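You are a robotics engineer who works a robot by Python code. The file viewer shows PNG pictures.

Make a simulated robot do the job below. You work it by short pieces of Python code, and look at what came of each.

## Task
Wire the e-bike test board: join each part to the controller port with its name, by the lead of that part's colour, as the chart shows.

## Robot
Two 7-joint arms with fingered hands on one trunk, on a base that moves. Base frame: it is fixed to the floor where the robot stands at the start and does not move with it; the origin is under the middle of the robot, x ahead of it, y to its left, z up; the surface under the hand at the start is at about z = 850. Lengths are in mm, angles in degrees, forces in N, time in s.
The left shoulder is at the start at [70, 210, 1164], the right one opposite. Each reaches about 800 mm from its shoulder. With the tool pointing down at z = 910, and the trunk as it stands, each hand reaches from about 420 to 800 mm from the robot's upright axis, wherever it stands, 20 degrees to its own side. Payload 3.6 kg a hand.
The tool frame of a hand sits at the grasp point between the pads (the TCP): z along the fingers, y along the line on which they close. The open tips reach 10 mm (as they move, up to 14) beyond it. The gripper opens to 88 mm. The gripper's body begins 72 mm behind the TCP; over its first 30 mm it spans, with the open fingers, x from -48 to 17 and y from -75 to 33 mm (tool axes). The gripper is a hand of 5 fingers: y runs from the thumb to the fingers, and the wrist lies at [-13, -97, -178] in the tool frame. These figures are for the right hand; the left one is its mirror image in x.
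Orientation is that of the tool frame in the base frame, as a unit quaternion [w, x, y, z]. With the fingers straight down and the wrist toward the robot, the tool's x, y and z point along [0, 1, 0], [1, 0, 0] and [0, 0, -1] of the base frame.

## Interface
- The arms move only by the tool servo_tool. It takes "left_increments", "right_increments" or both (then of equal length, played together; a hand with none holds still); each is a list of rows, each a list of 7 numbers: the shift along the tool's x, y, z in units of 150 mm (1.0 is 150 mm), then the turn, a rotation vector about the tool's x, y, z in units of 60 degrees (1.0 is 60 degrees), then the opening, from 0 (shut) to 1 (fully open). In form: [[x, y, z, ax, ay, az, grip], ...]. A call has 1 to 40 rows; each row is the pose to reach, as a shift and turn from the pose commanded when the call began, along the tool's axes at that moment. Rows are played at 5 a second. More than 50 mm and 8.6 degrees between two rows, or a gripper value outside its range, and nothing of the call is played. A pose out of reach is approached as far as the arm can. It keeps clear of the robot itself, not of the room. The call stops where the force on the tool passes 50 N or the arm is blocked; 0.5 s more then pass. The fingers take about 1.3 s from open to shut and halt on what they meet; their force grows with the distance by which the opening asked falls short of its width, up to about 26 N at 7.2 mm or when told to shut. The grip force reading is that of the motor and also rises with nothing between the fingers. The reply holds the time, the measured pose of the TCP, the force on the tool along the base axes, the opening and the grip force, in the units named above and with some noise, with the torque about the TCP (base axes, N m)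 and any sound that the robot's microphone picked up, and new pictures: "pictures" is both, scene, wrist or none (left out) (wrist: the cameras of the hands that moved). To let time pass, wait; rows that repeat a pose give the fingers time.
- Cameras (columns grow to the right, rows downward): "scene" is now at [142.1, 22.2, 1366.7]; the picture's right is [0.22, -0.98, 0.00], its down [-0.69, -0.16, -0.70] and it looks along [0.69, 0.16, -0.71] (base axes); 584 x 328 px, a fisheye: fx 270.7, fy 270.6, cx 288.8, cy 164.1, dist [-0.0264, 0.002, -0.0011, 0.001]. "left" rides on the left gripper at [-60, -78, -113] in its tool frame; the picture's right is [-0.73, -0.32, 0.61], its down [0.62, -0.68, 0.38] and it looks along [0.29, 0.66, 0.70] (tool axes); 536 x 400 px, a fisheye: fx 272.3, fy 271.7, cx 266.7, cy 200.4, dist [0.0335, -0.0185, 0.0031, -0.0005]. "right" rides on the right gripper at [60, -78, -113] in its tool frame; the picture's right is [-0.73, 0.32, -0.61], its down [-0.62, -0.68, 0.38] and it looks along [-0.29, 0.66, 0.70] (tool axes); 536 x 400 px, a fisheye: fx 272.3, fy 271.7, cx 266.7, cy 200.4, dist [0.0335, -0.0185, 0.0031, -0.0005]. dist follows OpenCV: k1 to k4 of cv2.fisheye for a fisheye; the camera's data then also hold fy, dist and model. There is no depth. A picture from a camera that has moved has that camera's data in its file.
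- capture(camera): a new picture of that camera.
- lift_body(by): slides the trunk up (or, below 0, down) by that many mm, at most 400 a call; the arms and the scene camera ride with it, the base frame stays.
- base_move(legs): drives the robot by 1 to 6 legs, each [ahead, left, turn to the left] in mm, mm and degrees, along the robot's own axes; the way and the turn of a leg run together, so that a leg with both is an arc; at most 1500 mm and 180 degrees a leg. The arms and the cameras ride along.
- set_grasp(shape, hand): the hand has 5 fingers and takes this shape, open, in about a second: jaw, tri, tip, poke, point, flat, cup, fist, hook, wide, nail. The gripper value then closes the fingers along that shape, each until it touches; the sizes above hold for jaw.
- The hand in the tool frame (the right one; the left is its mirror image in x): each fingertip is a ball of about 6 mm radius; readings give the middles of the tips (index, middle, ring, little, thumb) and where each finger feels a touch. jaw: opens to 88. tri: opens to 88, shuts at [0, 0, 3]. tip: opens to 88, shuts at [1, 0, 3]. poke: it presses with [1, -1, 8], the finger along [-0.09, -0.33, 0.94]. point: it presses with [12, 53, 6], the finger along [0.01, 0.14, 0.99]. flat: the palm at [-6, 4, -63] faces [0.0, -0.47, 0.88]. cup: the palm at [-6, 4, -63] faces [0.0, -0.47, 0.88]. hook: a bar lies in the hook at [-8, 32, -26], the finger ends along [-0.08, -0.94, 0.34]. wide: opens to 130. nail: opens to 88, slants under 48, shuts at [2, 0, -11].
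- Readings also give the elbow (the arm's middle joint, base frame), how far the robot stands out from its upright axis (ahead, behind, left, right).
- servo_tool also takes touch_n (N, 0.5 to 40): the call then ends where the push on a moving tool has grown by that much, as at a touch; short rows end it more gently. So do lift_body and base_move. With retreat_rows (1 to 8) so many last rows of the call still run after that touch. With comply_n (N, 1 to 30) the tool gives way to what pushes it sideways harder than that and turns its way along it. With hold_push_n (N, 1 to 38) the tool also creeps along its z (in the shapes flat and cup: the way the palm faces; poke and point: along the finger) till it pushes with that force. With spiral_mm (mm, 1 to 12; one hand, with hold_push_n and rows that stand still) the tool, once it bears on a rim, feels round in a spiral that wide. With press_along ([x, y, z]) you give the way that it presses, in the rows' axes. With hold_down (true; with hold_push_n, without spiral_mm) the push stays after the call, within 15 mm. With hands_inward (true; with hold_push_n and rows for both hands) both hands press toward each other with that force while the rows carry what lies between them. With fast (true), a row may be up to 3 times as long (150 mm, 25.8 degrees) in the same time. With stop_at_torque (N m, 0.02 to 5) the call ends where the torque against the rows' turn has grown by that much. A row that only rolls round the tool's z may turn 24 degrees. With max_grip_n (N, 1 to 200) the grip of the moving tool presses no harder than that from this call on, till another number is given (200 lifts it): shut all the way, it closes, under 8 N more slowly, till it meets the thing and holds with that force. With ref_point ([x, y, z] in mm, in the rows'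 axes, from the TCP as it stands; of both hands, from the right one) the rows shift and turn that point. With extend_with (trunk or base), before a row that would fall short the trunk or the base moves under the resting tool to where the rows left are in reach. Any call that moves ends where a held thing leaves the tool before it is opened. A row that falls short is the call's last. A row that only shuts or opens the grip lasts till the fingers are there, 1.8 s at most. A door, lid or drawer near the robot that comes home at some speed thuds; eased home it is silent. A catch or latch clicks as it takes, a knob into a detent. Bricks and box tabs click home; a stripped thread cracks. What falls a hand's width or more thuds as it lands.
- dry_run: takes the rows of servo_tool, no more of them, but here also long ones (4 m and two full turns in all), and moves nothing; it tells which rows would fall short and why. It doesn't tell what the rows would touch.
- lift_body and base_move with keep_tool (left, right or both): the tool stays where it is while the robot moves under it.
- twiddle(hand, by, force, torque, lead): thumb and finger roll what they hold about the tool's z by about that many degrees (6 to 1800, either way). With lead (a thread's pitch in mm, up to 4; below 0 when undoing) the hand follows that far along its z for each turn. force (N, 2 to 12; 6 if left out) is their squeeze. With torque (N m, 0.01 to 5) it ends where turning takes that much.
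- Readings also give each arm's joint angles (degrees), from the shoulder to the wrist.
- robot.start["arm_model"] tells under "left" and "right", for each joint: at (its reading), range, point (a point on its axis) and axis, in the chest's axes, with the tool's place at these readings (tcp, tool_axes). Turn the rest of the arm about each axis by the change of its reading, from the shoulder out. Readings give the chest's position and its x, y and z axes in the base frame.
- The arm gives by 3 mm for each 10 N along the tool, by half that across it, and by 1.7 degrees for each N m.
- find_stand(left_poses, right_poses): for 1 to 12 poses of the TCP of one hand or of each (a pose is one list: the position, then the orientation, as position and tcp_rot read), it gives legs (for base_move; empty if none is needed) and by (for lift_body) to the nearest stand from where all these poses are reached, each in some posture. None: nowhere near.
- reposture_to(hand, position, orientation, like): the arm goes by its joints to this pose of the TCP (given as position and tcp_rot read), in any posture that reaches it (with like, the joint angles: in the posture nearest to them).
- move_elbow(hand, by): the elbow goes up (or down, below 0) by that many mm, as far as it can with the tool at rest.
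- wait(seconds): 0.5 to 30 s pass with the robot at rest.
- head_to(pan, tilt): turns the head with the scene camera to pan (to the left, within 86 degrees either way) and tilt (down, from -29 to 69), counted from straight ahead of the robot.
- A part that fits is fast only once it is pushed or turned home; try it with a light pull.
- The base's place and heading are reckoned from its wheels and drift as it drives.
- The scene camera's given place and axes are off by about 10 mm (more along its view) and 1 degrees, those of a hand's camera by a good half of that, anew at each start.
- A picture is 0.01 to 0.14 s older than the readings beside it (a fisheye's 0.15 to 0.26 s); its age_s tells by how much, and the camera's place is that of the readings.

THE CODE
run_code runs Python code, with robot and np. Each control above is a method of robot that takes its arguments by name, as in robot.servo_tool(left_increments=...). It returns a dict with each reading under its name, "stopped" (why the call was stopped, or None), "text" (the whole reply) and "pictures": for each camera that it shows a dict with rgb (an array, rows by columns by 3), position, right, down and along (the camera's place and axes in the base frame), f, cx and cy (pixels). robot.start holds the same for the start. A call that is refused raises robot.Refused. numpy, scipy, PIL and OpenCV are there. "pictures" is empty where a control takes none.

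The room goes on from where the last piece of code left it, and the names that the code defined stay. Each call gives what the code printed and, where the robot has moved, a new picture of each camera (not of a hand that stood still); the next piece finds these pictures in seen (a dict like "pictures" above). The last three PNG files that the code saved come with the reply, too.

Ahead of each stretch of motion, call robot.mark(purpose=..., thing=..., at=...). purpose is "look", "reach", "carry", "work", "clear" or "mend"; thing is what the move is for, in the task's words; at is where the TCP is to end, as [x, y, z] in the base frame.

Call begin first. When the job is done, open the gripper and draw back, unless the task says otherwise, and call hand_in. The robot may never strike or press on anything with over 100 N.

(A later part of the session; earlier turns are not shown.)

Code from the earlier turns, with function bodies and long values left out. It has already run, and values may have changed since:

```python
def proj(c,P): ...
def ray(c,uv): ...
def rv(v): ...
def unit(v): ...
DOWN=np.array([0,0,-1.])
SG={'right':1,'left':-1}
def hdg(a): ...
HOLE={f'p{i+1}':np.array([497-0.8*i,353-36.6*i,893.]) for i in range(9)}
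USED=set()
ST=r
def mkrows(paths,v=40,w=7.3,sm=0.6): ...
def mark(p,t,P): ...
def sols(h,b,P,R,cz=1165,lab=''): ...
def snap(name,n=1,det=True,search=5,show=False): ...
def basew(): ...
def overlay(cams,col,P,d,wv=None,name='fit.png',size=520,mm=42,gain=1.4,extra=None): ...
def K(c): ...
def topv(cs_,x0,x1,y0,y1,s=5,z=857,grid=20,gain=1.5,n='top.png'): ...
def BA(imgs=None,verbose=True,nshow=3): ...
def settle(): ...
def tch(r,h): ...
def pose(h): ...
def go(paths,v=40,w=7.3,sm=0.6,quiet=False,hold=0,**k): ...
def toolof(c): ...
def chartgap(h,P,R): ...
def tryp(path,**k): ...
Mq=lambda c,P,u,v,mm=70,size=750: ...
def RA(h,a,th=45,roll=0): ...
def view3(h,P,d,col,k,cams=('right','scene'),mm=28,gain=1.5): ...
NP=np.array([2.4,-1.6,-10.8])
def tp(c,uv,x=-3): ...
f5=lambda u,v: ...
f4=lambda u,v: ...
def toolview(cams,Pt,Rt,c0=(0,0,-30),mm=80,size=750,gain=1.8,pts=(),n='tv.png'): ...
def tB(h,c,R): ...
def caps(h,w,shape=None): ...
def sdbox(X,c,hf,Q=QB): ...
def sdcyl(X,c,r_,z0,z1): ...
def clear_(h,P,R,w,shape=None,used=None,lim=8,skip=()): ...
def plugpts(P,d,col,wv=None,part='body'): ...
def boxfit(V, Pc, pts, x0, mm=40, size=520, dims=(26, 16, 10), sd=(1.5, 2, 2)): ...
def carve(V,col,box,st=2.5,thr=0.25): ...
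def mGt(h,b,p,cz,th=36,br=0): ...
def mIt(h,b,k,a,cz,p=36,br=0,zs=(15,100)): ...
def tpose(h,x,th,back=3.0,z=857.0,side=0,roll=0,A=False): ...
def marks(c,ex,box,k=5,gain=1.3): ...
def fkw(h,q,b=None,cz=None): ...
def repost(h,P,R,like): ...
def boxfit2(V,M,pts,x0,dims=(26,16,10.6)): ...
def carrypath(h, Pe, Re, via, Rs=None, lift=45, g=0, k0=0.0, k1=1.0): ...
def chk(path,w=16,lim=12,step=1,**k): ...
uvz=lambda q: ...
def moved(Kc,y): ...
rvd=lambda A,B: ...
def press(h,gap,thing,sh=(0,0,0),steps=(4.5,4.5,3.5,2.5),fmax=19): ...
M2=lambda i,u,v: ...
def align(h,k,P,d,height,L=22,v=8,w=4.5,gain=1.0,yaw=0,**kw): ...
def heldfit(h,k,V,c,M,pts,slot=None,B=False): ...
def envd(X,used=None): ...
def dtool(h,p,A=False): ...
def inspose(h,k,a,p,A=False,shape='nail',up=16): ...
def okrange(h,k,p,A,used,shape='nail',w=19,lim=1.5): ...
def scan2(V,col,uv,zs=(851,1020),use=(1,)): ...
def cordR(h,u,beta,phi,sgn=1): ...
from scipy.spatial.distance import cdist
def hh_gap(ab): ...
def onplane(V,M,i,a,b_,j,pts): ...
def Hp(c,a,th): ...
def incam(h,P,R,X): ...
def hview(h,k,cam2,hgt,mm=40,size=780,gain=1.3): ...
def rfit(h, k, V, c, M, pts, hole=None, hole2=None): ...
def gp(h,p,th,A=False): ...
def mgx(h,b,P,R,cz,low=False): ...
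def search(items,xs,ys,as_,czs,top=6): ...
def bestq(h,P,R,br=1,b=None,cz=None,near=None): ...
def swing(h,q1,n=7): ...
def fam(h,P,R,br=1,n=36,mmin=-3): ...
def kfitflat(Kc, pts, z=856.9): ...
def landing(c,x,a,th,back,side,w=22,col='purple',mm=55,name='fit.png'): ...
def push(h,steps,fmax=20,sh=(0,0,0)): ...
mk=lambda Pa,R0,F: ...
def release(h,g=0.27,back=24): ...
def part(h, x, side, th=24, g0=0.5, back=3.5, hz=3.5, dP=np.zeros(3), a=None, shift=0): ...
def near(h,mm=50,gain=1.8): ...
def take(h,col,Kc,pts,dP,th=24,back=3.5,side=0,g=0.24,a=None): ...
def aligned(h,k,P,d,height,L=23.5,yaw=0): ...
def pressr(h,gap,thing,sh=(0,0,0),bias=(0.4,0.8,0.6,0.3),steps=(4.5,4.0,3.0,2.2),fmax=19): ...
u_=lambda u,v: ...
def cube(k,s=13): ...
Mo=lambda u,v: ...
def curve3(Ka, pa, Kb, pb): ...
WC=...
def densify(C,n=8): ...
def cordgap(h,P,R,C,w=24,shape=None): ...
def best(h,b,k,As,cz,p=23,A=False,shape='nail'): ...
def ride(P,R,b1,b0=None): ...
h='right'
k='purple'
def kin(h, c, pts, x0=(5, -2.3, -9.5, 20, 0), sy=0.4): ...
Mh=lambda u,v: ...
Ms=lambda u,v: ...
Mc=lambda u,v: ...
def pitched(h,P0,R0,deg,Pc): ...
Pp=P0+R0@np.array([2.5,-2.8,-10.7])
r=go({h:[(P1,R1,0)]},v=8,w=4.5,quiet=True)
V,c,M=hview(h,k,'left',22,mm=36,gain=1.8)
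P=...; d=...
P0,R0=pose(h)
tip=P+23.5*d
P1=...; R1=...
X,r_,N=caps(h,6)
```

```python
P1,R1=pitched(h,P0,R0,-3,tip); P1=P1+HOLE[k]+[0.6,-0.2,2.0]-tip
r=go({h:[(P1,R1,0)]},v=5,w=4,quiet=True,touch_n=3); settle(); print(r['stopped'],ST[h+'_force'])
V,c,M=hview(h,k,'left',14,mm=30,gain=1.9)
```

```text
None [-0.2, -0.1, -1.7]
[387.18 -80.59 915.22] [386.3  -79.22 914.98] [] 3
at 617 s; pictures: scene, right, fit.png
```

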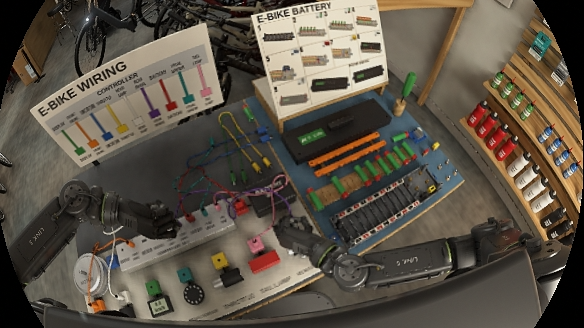

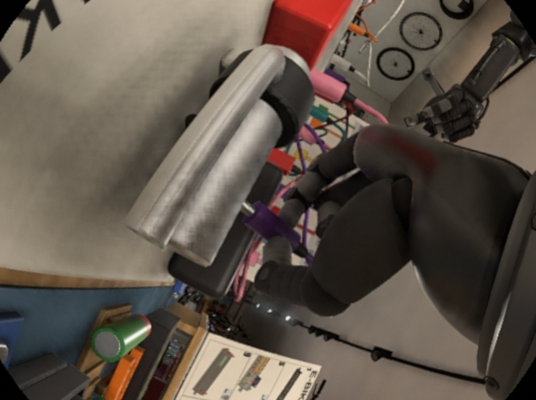

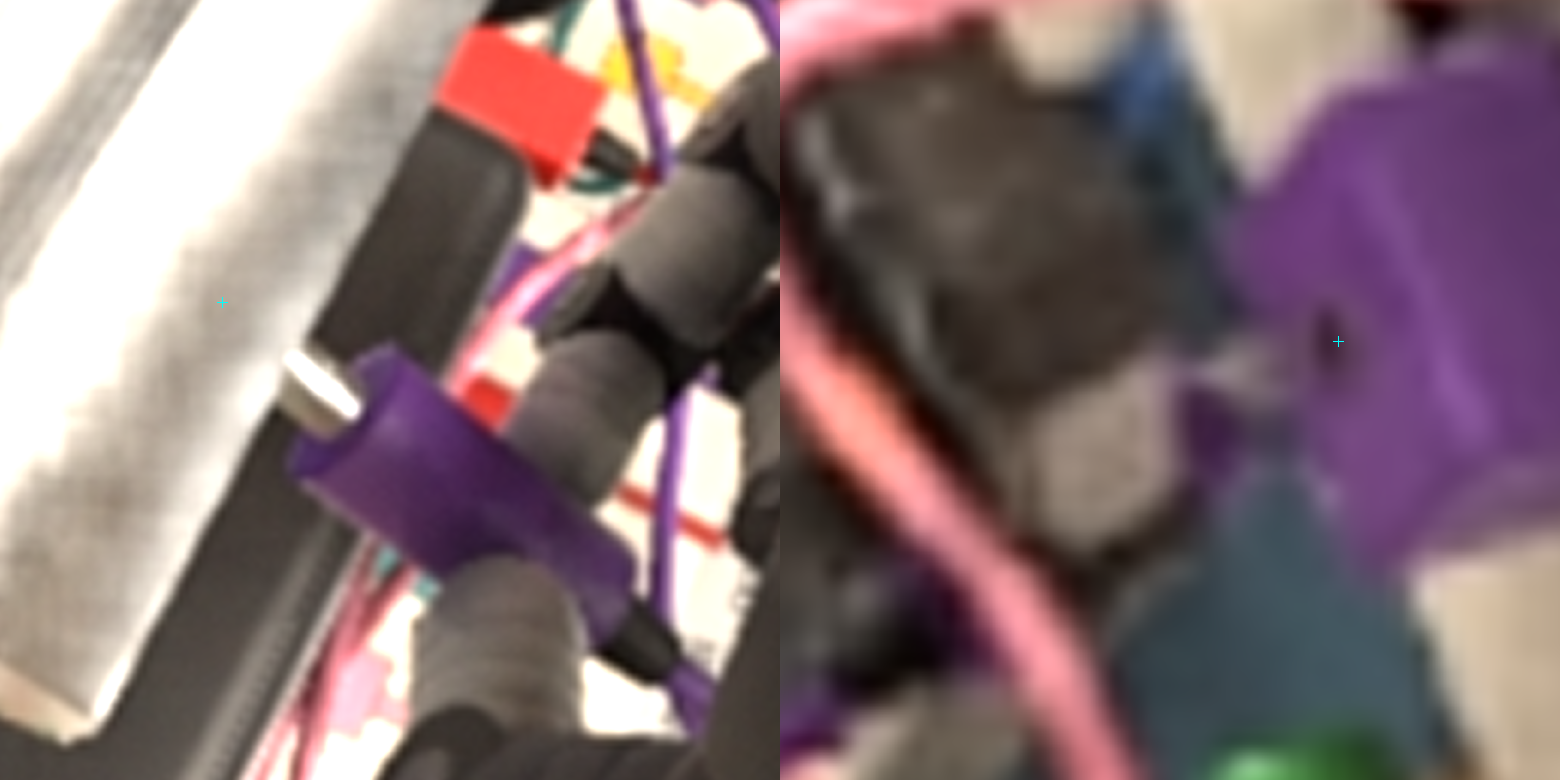

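```python
P,d=rfit(h,k,V,c,M,[(0,'p',300,378),(0,'f',349,413),(0,'r',615,610),(1,'p',1250,372),(1,'f',1200,415)],hole=(229,306),hole2=(1331,340))
overlay(V,'purple',P,d,mm=30,size=700,gain=2.0,extra=[HOLE[k]])
```

```text
centre [ 6.45 -3.35 24.99] dir [-0.3   0.07 -0.95] tip [-0.57 -1.65  2.63] res 1.8 cam [-1.42 -0.22 -0.55] pitch 1 side -2 along 5.1
at 617 s; pictures: fit.png
```

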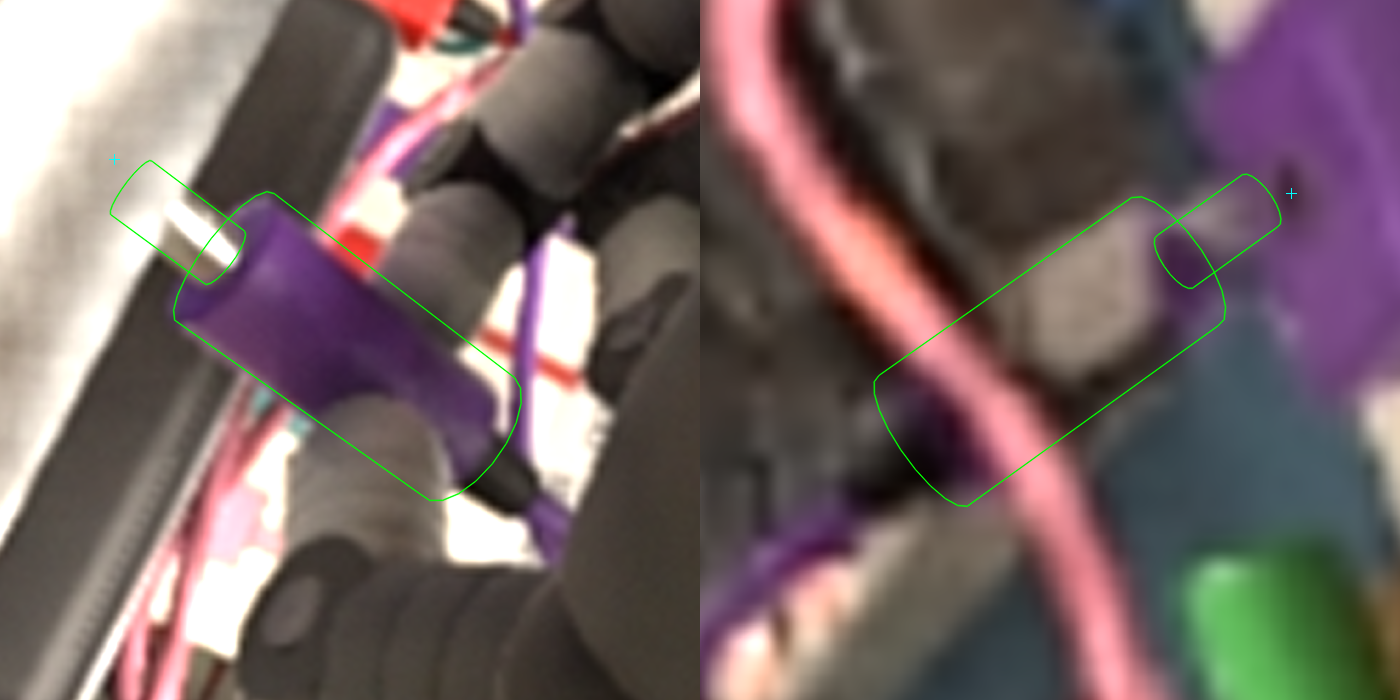

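```python
P0,R0=pose(h); sh=np.array([-0.3,1.4,0]); mark('work','purple plug into the rear brake socket',P0+[-8,3,-14])
r=go({h:[(P0+sh+[0,0,-0.5],R0,0),(P0+sh+[0,0,-3],R0,0),(P0+sh+[0,0,-3]+4*d,R0,0)]},v=1.6,sm=0.3,hold=1,quiet=True,touch_n=3.5); settle(); print(r['stopped'],r[h+'_force'],ST[h+'_force'],pose(h)[0]-P0); tch(ST,h)
V,c,M=hview(h,k,'left',14,mm=30,gain=1.9)
```

```text
t 619.1 stopped: stopped in row 7 (right hand): the force on the tool changed by as much as was asked; the commanded pose now lies on the row's line, as far along as the tool got | base [72.3, 79.7, -21.8] chest z 1319.6
  >> right_touch [[5.3, 5.1, -9.9], None, None, None, [2.9, -6.3, -10.8]]
  >> right joints allow a turn about the tool's z of [150.0, -70.0]
  >> stopped in row 7 (right hand) the force on the tool changed by as much as was asked; the commanded pose now lies on the row's line, as far along as the tool got
  right [386.06 -78.08 908.7 ] F [1.6, 1.2, 2.0] w 6.9 gf 13.7 q [ 19  43 -91 116 -66 -45  20]
stopped in row 7 (right hand): the force on the tool changed by as much as was asked; the commanded pose now lies on the row's line, as far along as the tool got [1.6, 1.2, 2.0] [-0.5, 0.7, 2.9] [-0.84  0.89 -6.43]
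   w 6.4 gf 11.9 tips [2.7, 7.7, -10.7] [3.1, -11.4, -11.2] touch [[3.0, 4.4, -8.9], None, None, None, [3.1, -7.8, -10.7]]
[384.83 -78.99 910.03] [385.46 -78.25 908.55] [] 2
at 620 s; pictures: scene, right, fit.png
```

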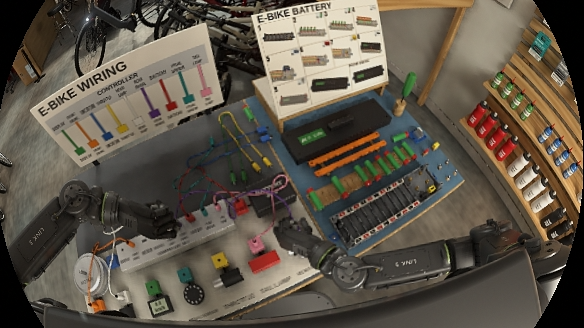

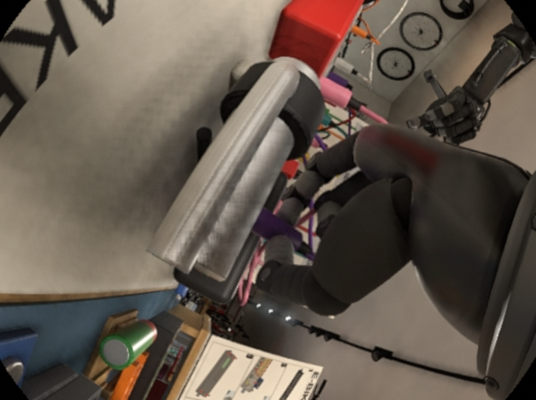

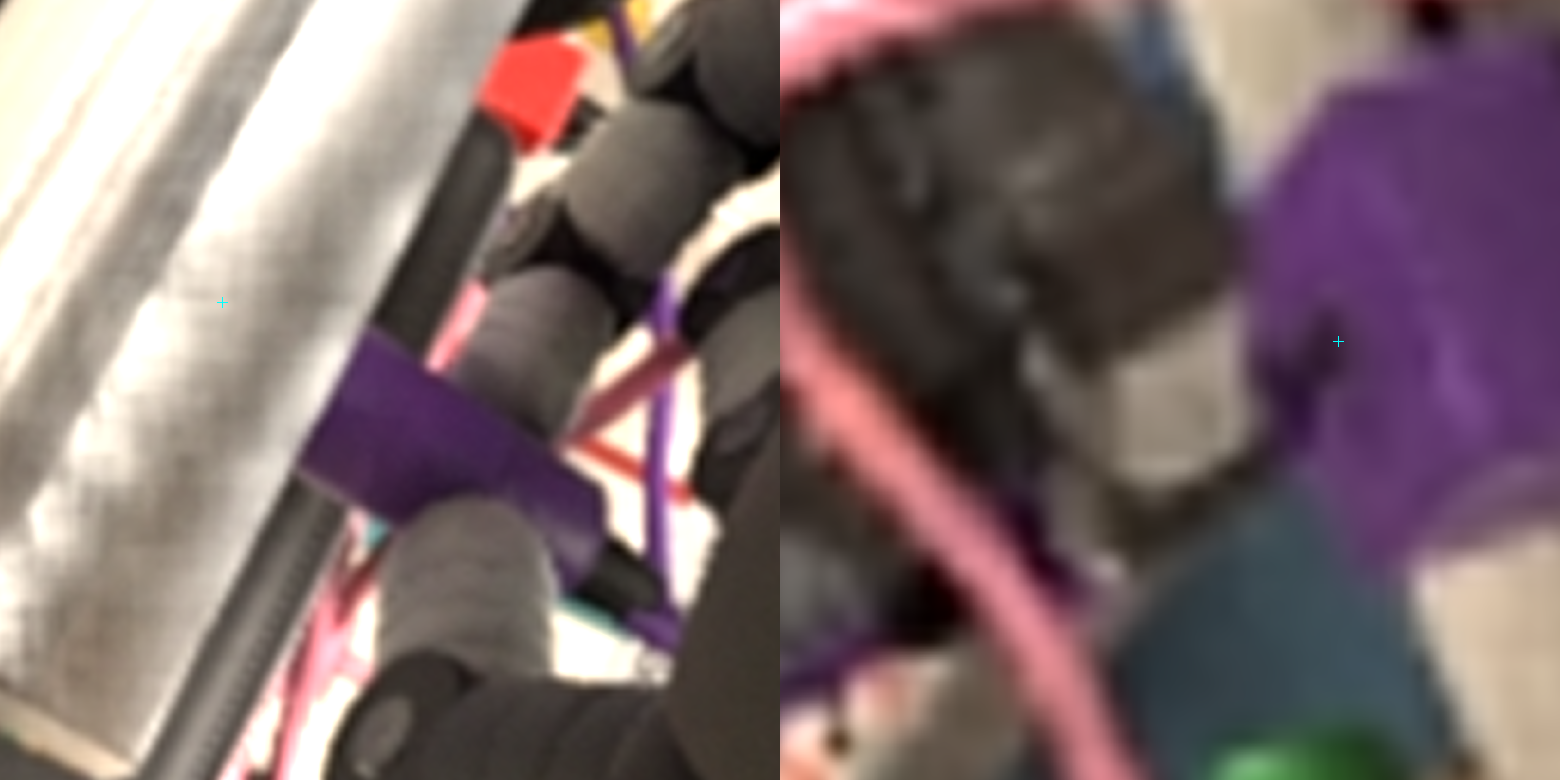

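```python
for dv in ([-4.2,1.0,-0.3],[-3.4,0.7,-1.8]):
    P0,R0=pose(h)
    r=go({h:[(P0+dv,R0,0)]},v=1.6,sm=0.3,hold=1,quiet=True,touch_n=6); print(r['stopped'],r[h+'_force'],pose(h)[0]); tch(r,h)
    if r['stopped']: break
settle(); V,c,M=hview(h,k,'left',14,mm=30,gain=1.9)
```

```text
None [1.5, -0.5, 2.3] [381.26 -77.25 908.44]
   w 5.7 gf 18.3 tips [2.7, 7.7, -10.7] [3.1, -11.4, -11.2] touch [[2.3, 3.8, -9.2], None, None, None, [2.9, -7.9, -10.1]]
None [2.2, -1.4, 4.8] [377.83 -76.76 907.44]
   w 6.1 gf 18.0 tips [2.7, 7.7, -10.7] [3.1, -11.4, -11.2] touch [[2.9, 5.4, -8.1], None, None, None, [4.3, -8.5, -9.8]]
[377.71 -77.29 910.47] [377.77 -76.96 908.  ] [] 2
at 623 s; pictures: scene, right, fit.png
```

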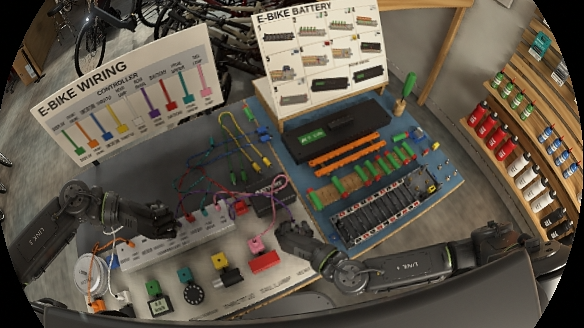

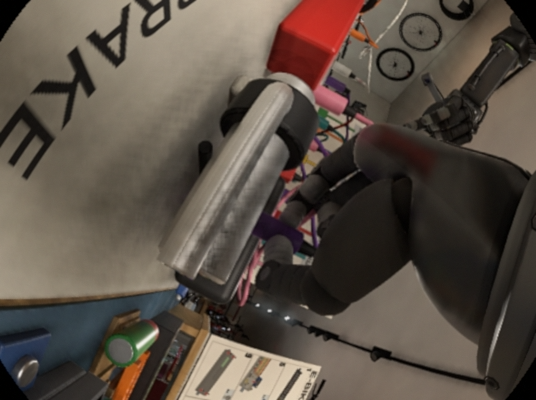

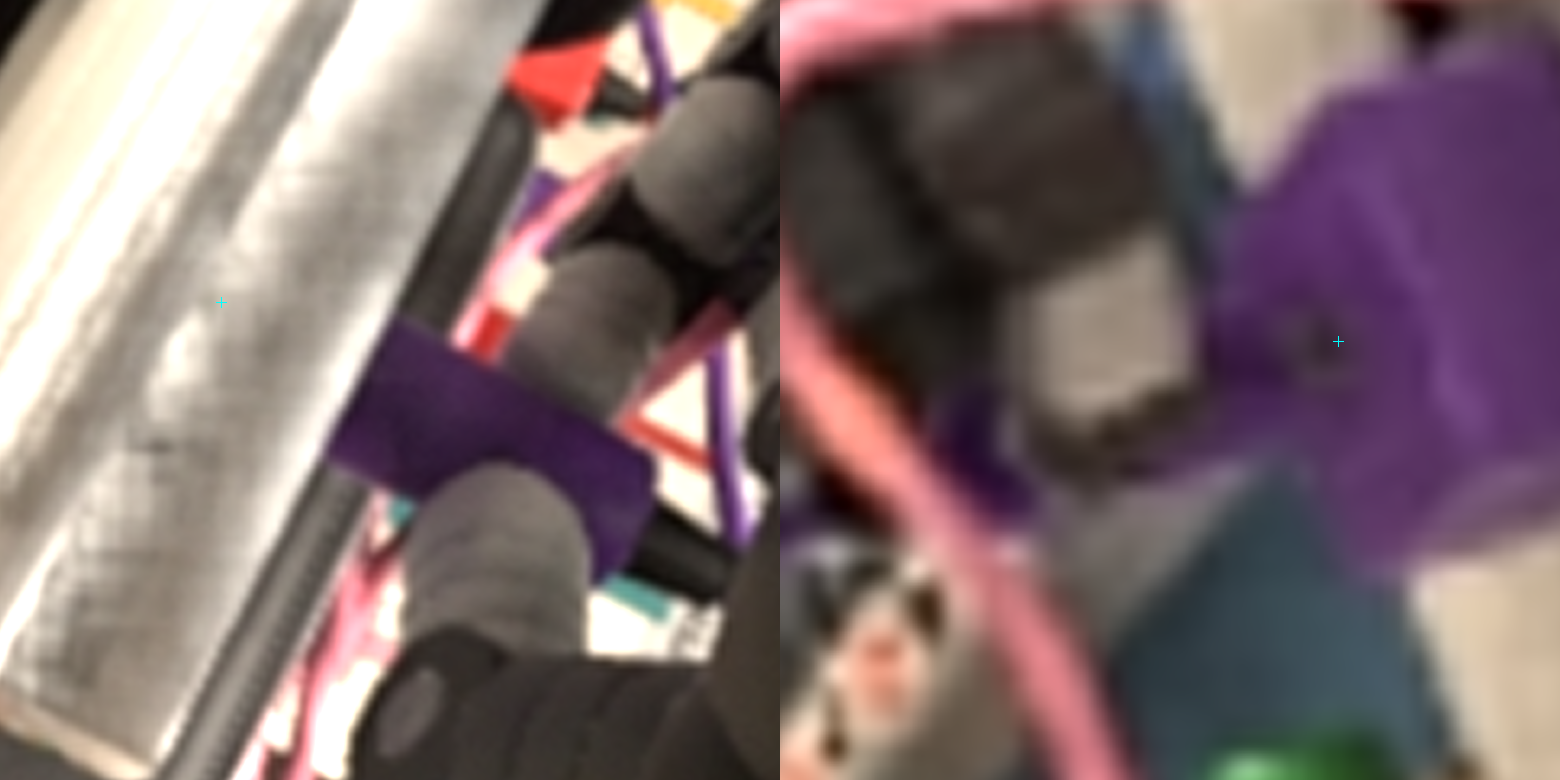

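```python
P0,R0=pose(h); ty=-unit(R0[:,1]*[1,1,0]); print(ty)
sn=push(h,(3.2,),fmax=17,sh=0.7*ty+[0.5,0,0])
if not sn: sn=push(h,(3.0,),fmax=19,sh=0.5*ty)
if not sn: sn=push(h,(2.4,),fmax=19,sh=0.3*ty)
if sn: push(h,(2.2,),fmax=16)
P0,R0=pose(h); print(clear_(h,P0,R0,6,lim=12))
V,c,M=view3(h,HOLE[k]+[0,0,14],DOWN,'purple',k,cams=('left',),gain=1.9)
```

```text
[-0.38 -0.93 -0.  ]
  push [379.8 -77.3 904.2] F [ 0.9 -0.1  9.2] w 6.2 thumb [1.5, -11.9, -12.2]  
  push [377.7 -75.5 904.2] F [ 2.6  3.2 11.1] w 6.0 thumb [1.5, -11.1, -12.4]  
  push [377.7 -75.7 900.1] F [1.7 0.7 8.9] w 6.0 thumb [2.1, -11.5, -11.4] SNAP 
  push [377.2 -76.5 900.1] F [ 2.2  0.4 13.9] w 6.0 thumb [2.1, -11.5, -11.4]  
[(5.9, 'part_purple', 'th2'), (8.4, 'Spurple', 'th1')]
   w 6.0 gf 17.5 tips [2.7, 7.7, -10.7] [2.1, -11.5, -11.4] touch [[3.6, 4.8, -8.3], None, None, None, [1.8, -8.7, -10.3]]
holes [0, 2]
at 628 s; pictures: scene, right, fit.png
```

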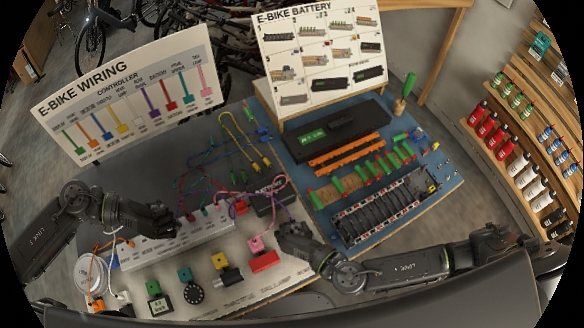

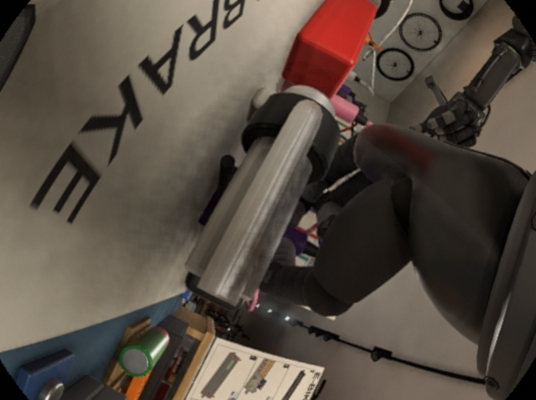

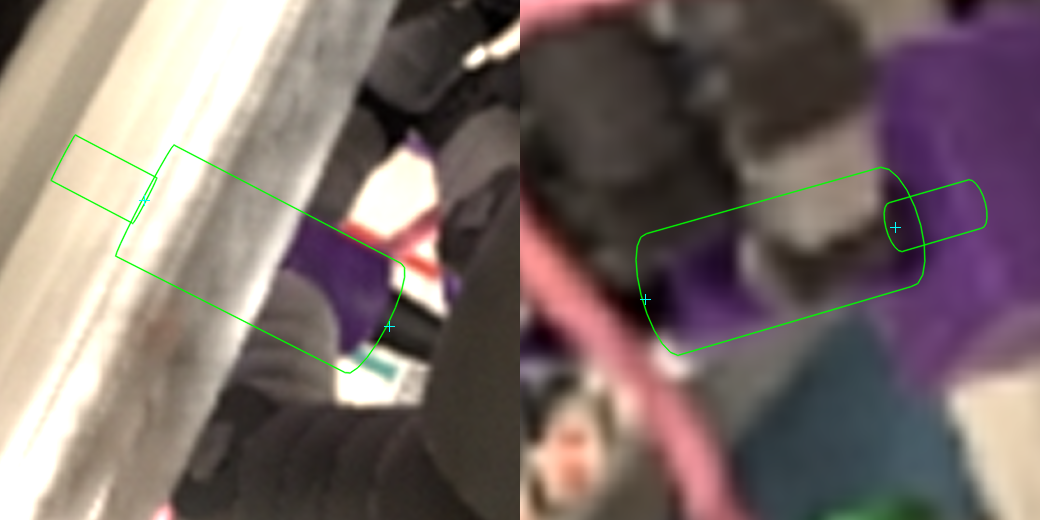

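```python
USED.add('purple')
P0,R0=pose(h); P1=P0-R0[:,2]*22+[0,0,7]; P2=P0-R0[:,2]*36+[10,-25,70]
for Pq in (P0,P1,P2): print(clear_(h,Pq,R0,24,lim=10,skip=('plug_purple',)),round(mgx(h,basew(),Pq,R0,1319,True)))
release(h,0.27,22)
P0,R0=pose(h); P1=P0-R0[:,2]*22+[0,0,7]; R2=rv([0,0,np.radians(25)])@R0; P2=P0-R0[:,2]*36+[0,-15,75]
path=[(P1,R0,0.27),(P1+[-6,0,28],R0,0.27),(P2,R2,0.27)]
if tryp({h:path},v=16):
    mark('clear','seated purple plug',P2); r=go({h:path},v=16); settle()
s=snap('scene',8); o=snap('left',3); c=snap(h,3); BA(verbose=False)
topv([s],500,840,-200,220,s=3.0,z=856,n='a.png',gain=1.8)
overlay([K(c)],None,HOLE['teal']+[0,0,20],DOWN,mm=150,size=600,gain=1.4,name='b.png',extra=[HOLE['teal']]); print(list(c['obs']))
```

```text
[(5.5, 'part_purple', 'th2'), (8.9, 'Spurple', 'th1')] 30
[] -97
[] -97
   w 24.8 gf 0.1 tips [2.1, 19.4, -11.2] [0.5, -19.1, -10.5] touch None
   F [0.4, 0.1, -1.2] None
10 rows every row is in reach
t 631.9 stopped: None | base [72.3, 79.7, -21.8] chest z 1319.0
  >> right joints allow a turn about the tool's z of [0.0, 0.0]
  right [346.05 -81.32 987.1 ] F [0.5, 0.3, 0.1] w 25.0 gf 0.1 q [ 28  62 -90 132 -69 -17  24]
[]
at 632 s; pictures: scene, right, a.png, b.png
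```

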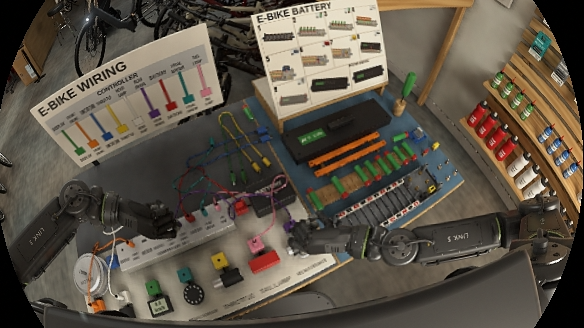

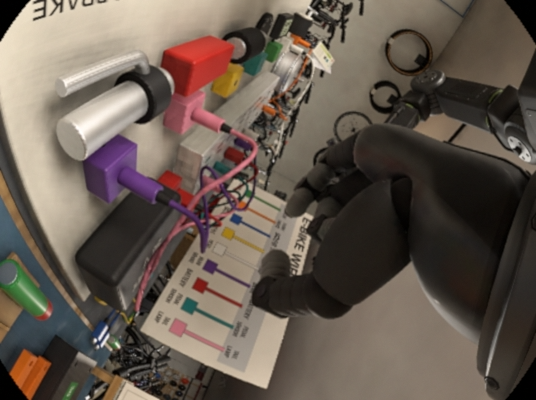

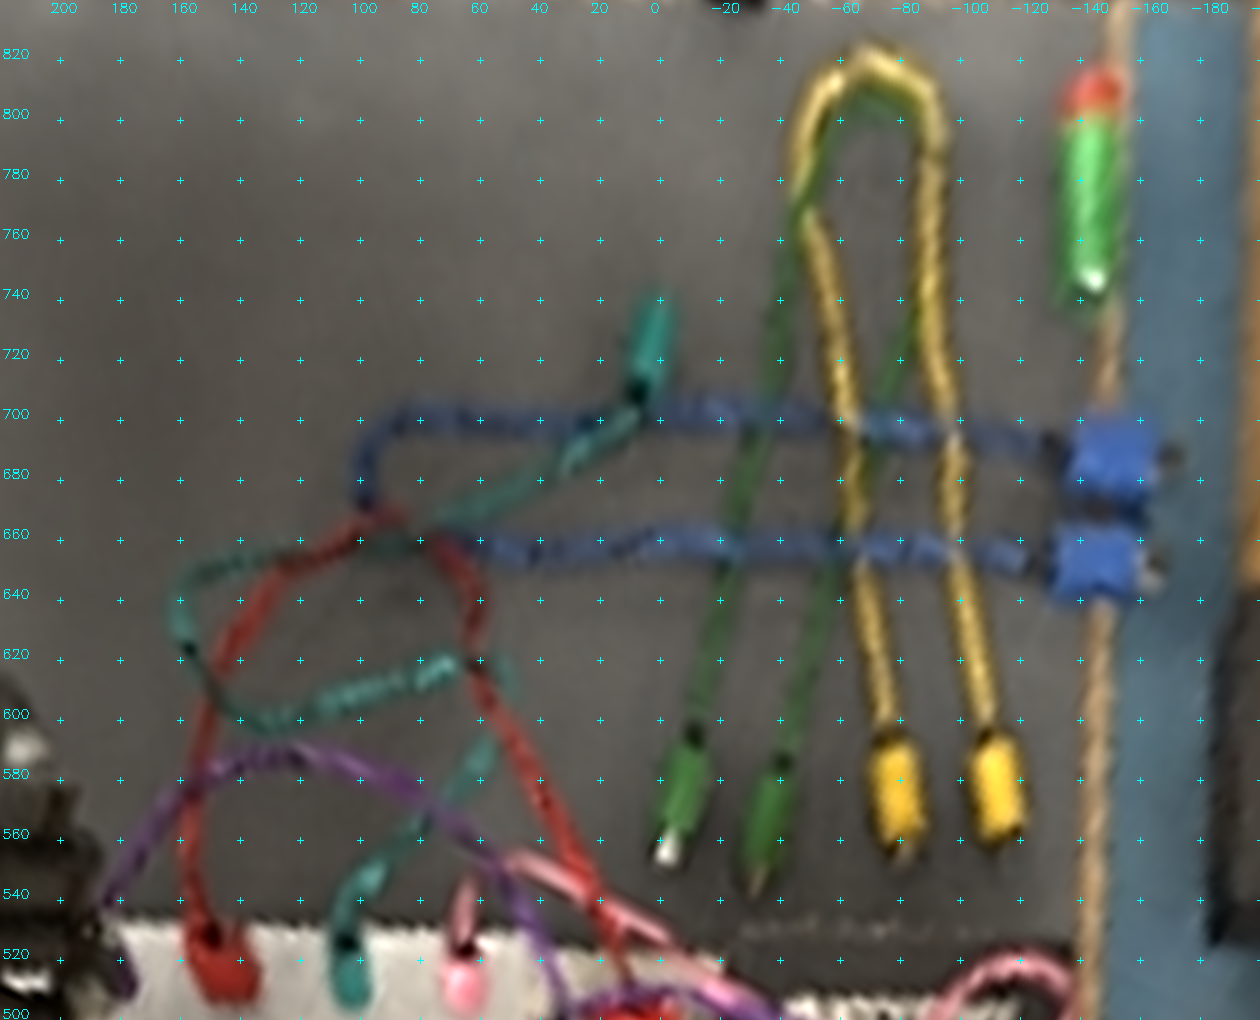

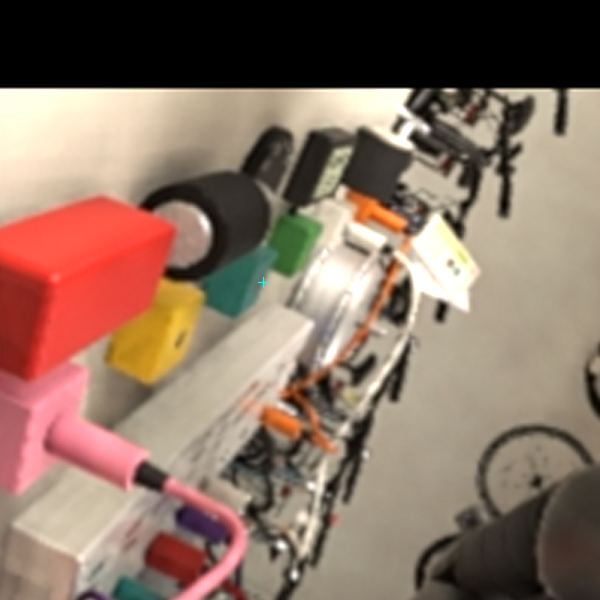

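```python
T2=(725,2.5,347); b=basew(); cz=1319
for hh in ('left','right'):
    for th in (34,40,46):
        P,R=gp(hh,T2,th,True); print(hh,th,'cam',np.round(P+R@[SG[hh]*60,-78,-113]),'wrist',np.round(P+R@[-SG[hh]*13,-97,-178]),okrange(hh,'teal',th,True,USED,w=8))
    sols(hh,b,*gp(hh,T2,42,True),cz,'T2')
    for a in ((-135,-110,-85,-60) if hh=='left' else (130,110,90,60)): sols(hh,b,*inspose(hh,'teal',a,42,True),cz,'  teal %d'%a)
Ko=K(o); Ks=K(s); Pq=np.array([600,100,900.])
overlay([Ko],None,Pq,DOWN,mm=150,size=900,gain=1.7,name='a.png'); overlay([Ks],None,Pq,DOWN,mm=140,size=900,gain=1.8,name='b.png')
```

```text
left 34 cam [640. 101. 910.] wrist [ 668.  114. 1004.] [(-115, -20), (90, 100)]
left 40 cam [635. 102. 898.] wrist [653. 117. 995.] [(-115, 75), (85, 125)]
left 46 cam [632. 102. 887.] wrist [640. 120. 984.] [(-135, 165)]
T2 | m 43 q [ 42  27 -62  54 -84  20  74] E [ 268  327 -202] | m 43 q [  42   27  -62   54   96  -20 -106] E [ 268  327 -202]
  teal -135 | m 33 q [-31  74 -28 111 -26  25 113] E [ 39 500 -96] | m 26 q [-40  66 -14 111 135 -30 -52] E [   7  487 -117]
  teal -110 | m 26 q [-39  76 -33 118  67  20  30] E [ 31 503 -82] | m 22 q [ -39   76  -33  118 -113  -20 -150] E [ 31 503 -82]
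  teal -85 | m 20 q [-45  69 -35 124 104  38  -2] E [  -4  489 -106] | m 13 q [-52  -6  24 124  76 -41 -17] E [-158  188 -208]
  teal -60 | m 17 q [-47  53 -34 127 114  56 -13] E [ -59  445 -151] | m 10 q [-56  42 -20 127 -67 -43 160] E [-112  405 -155]
right 34 cam [606. -48. 910.] wrist [ 625.  -72. 1004.] [(-135, -115), (-105, -70), (20, 20), (65, 110)]
right 40 cam [601. -47. 898.] wrist [610. -69. 995.] [(-145, 40), (50, 115)]
right 46 cam [597. -46. 887.] wrist [597. -66. 984.] [(-170, 130)]
T2 far
  teal 130 | m 16 q [  64   -6 -126   81    3    2  122] E [ 333 -154 -147] | m 25 q [ 38   3 -91  81  77 -30  14] E [ 255 -198 -244]
  teal 110 | m 19 q [   9    3  -66   92 -144   40 -150] E [ 127 -200 -302] | m 30 q [ 29   7 -90  92  28 -28  64] E [ 219 -221 -268]
  teal 90 | m 1 q [  52   -2 -123   96  162   48  -31] E [ 298 -177 -202] | m 30 q [ 20   7 -89  96 -11 -39 101] E [ 176 -221 -288]
  teal 60 | m 22 q [  1  -1 -82  93 134  56 -59] E [  76 -178 -306] | m 22 q [  1  -1 -82  93 -46 -56 121] E [  76 -178 -306]
at 632 s; pictures: a.png, b.png
```

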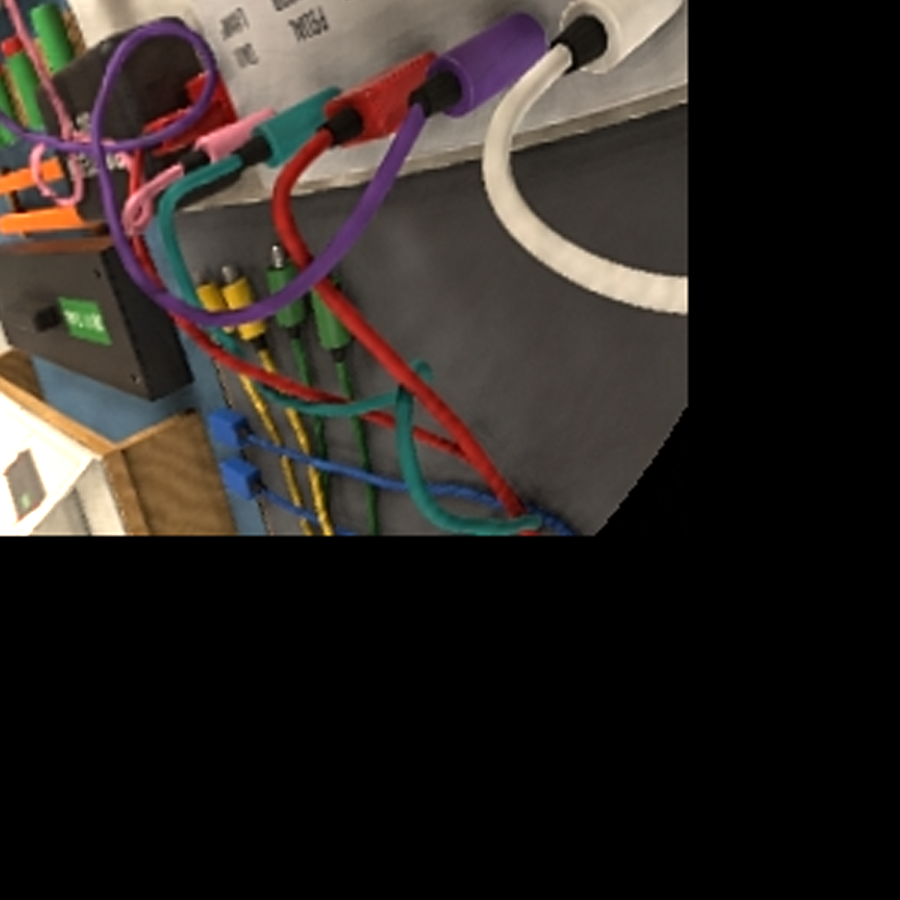

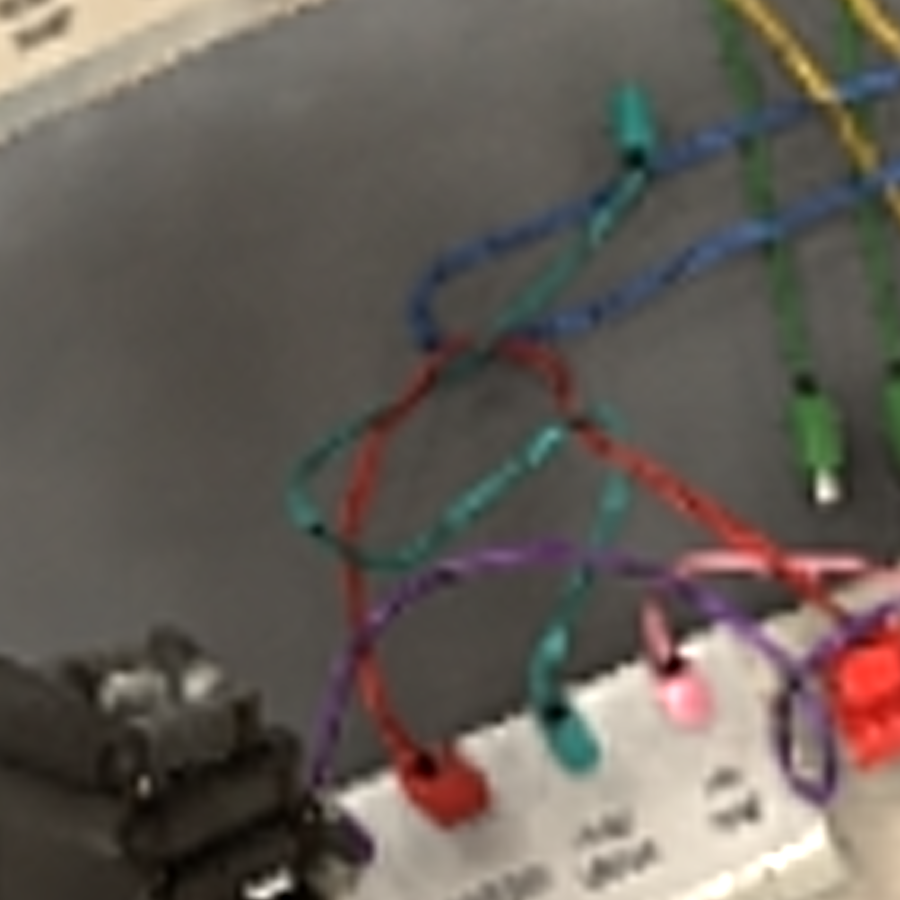

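```python
Ms=lambda u,v:Mq(Ks,Pq,u,v,140,900); Mo=lambda u,v:Mq(Ko,Pq,u,v,150,900)
def curve3(Ka,pa,Kb,pb,show=True):
    pb=np.array(pb); L=np.r_[0,np.cumsum(np.linalg.norm(np.diff(pb,axis=0),axis=1))]; t=np.linspace(0,L[-1],300); B=np.c_[np.interp(t,L,pb[:,0]),np.interp(t,L,pb[:,1])]; out=[]
    for p in pa:
        d=ray(Ka,p)[0]; X=Ka['position']+np.arange(60,900,2.)[:,None]*d; X=X[X[:,2]>848]; D=cdist(proj(Kb,X),B).min(1); i=D.argmin(); out.append(X[i])
        if show: print('  ',np.round(X[i]),round(D[i],1))
    return np.array(out)
print('purple'); PC=curve3(Ks,[Ms(*p) for p in [(325,740),(365,635),(440,570),(550,548),(670,575),(740,625)]],Ko,[Mo(*p) for p in [(415,110),(370,210),(300,290),(230,320),(160,295),(115,230),(98,150)]])
print('red L'); RC=curve3(Ks,[Ms(*p) for p in [(385,720),(360,640),(350,540),(380,430),(430,375)]],Ko,[Mo(*p) for p in [(325,135),(280,200),(295,260),(360,330),(440,415),(520,510),(535,535)]])
print('teal'); TC=curve3(Ks,[Ms(*p) for p in [(550,440),(480,495),(390,562),(345,545),(305,515),(300,475),(360,425),(440,380)]],Ko,[Mo(*p) for p in [(265,392),(330,410),(400,400),(425,372),(405,400),(410,470),(450,522),(535,522)]])
h='left'; xT=np.array([725,2.5,856.8,347]); TH_=38
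def nposeA(h,c,a,th,side=0):
    R=RA(h,a,th,0); return np.array(c,float)+side*R[:,1]-R@(NP*[SG[h],1,1]),R
Ph,Rh=nposeA(h,np.r_[xT[:2],854.3+50]-3.5*hdg(xT[3]),xT[3],TH_)
P0,R0=pose(h); path,a_=carrypath(h,Ph,Rh,[[640,55,1015],Ph+[-8,4,45]],lift=1,g=0.26,k1=0.8); path=path[1:]
rows,ab=mkrows({h:path},v=32,w=7)
for P,R in ab[h]: print(np.round(P),round(mgx(h,basew(),P,R,1319,True)),cordgap(h,P,R,PC),cordgap(h,P,R,WC),cordgap(h,P,R,TC),round(chartgap(h,P,R)))
print(cordgap(h,Ph-[0,0,50],Rh,PC),cordgap(h,Ph-[0,0,50],Rh,TC),cordgap(h,Ph-[0,0,50],Rh,RC),clear_(h,Ph-[0,0,50],Rh,24,lim=30)); tryp({h:path},v=32,w=7)
```

```text
purple
   [504. 158. 942.] 0.6
   [520. 135. 956.] 0.5
   [526. 108. 960.] 1.3
   [534.  80. 931.] 0.3
   [536.  53. 885.] 0.2
   [478.  39. 948.] 0.0
red L
   [498. 139. 948.] 0.3
   [523. 138. 949.] 0.7
   [568. 135. 927.] 0.5
   [621. 119. 896.] 0.1
   [647. 100. 875.] 0.4
teal
   [583.  69. 907.] 0.2
   [577.  96. 905.] 0.2
   [559. 126. 921.] 0.2
   [548. 131. 956.] 0.1
   [571. 142. 944.] 0.8
   [589. 141. 937.] 0.9
   [626. 125. 896.] 0.2
   [622.  95. 904.] 0.4
[ 463.  145. 1020.] 23 (76, 'th2') (72, 'cam') (90, 'th2') 309
[ 476.  138. 1020.] 24 (70, 'th1') (70, 'cam') (81, 'th2') 302
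[ 502.  125. 1020.] 26 (61, 'th1') (67, 'cam') (68, 'th2') 289
[ 530.  111. 1019.] 28 (59, 'idx1') (66, 'cam') (60, 'th1') 274
[ 558.   97. 1018.] 31 (59, 'idx1') (68, 'cam') (62, 'th1') 260
[ 586.   83. 1017.] 34 (74, 'idx2') (75, 'cam') (76, 'th1') 245
[ 614.   68. 1016.] 37 (90, 'palm') (85, 'cam') (91, 'th2') 230
[ 640.   55. 1010.] 41 (103, 'palm') (94, 'cam') (95, 'cam') 216
[662.  41. 995.] 46 (94, 'cam') (98, 'cam') (80, 'cam') 203
[683.  28. 976.] 52 (85, 'cam') (104, 'cam') (67, 'cam') 191
[704.  15. 958.] 58 (81, 'cam') (117, 'cam') (60, 'cam') 175
[720.   5. 938.] 58 (82, 'cam') (129, 'cam') (52, 'cam') 160
[727.   1. 914.] 59 (82, 'cam') (133, 'cam') (39, 'cam') 153
[729.  -0. 899.] 55 (82, 'cam') (135, 'cam') (32, 'cam') 149
[730.  -0. 897.] 55 (82, 'cam') (136, 'cam') (30, 'cam') 149
(84, 'cam') (-12, 'cam') (-4, 'cam') [(-2.4, 'mat', 'th1')]
15 rows every row is in reach
at 632 s; pictures: scene
```

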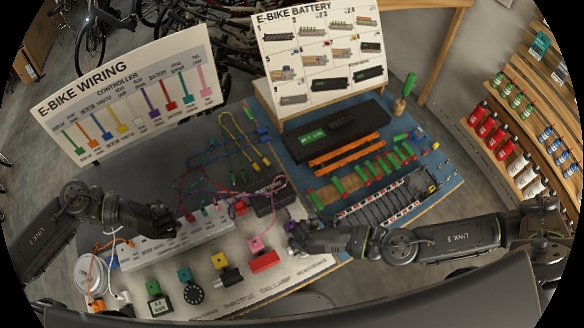

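```python
mark('reach','teal lead, free plug',Ph-[0,0,50]); r=go({h:path},v=32,w=7); settle()
c=snap(h,2); s=snap('scene',3); BA(verbose=False); Kc=K(c); Pq=np.r_[xT[:3]]; overlay([Kc],None,Pq,DOWN,mm=60,size=800,gain=1.8,extra=[Pq]); M=lambda u,v:Mq(Kc,Pq,u,v,60,800); dP=pose(h)[0]-toolof(c)[0]; print(dP)
```

```text
t 636.4 stopped: None | base [72.3, 79.7, -21.8] chest z 1318.4
  >> left joints allow a turn about the tool's z of [240.0, -70.0]
  left [729.78  -0.28 898.03] F [-0.7, 0.8, 0.7] w 24.0 gf 0.0 q [  37   28  -43   66 -110   36   92]
[ 0.38 -3.18 -2.43]
at 637 s; pictures: scene, left, fit.png
```

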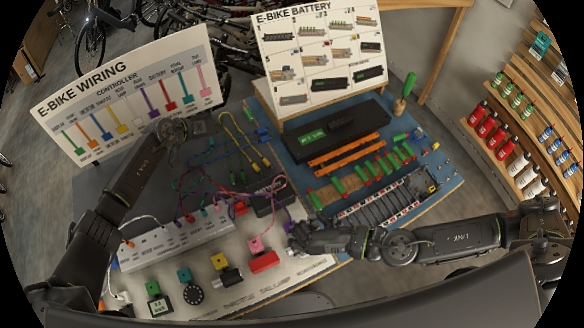

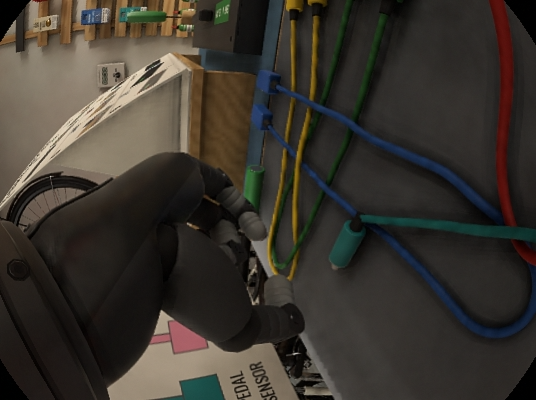

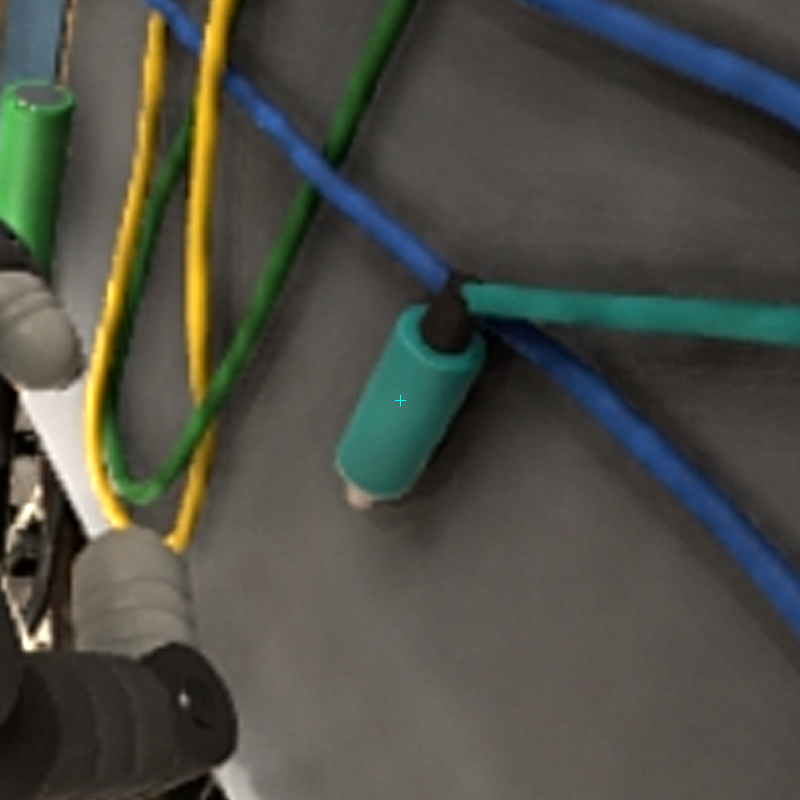

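```python
x,s1=kfitflat(Kc,[(23.8,M(356,500)),(14,M(375,464)),(-14,M(442,340)),(-21,M(460,292))]); print(x,s1)
overlay([Kc,K(s)],'teal',x[:3],hdg(x[3]),mm=35,size=600,gain=1.8)
```

```text
[724.06   4.17 856.8  352.43] 0.9742978896161105
at 637 s; pictures: fit.png
```

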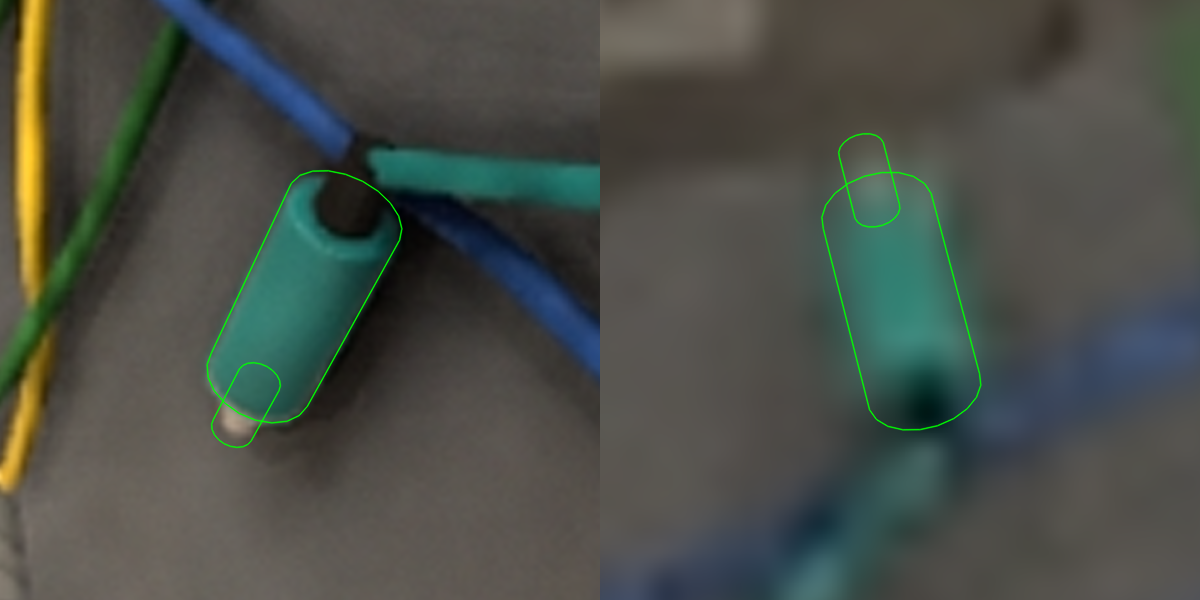

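```python
y=x+np.r_[0.7*dP[:2],0,0]
Pn,Rn=nposeA(h,np.r_[y[:2],854.3+15]-3.0*hdg(y[3]),y[3],TH_)
r=go({h:[(Pn+[0,0,14],Rn,0.26),(Pn,Rn,0.26)]},v=12,w=4,touch_n=3); settle()
c,Kc,dP,M=near(h,mm=45)
```

```text
t 639.1 stopped: None | base [72.3, 79.7, -21.8] chest z 1318.4
  >> left joints allow a turn about the tool's z of [80.0, -60.0]
  left [729.82   0.04 862.4 ] F [1.0, 0.1, -0.1] w 24.0 gf 0.0 q [  35   24  -44   60 -114   30   94]
pinch [719.35   4.66 869.93] dP [ 2.31 -1.65 -0.46]
at 640 s; pictures: scene, left, fit.png
```

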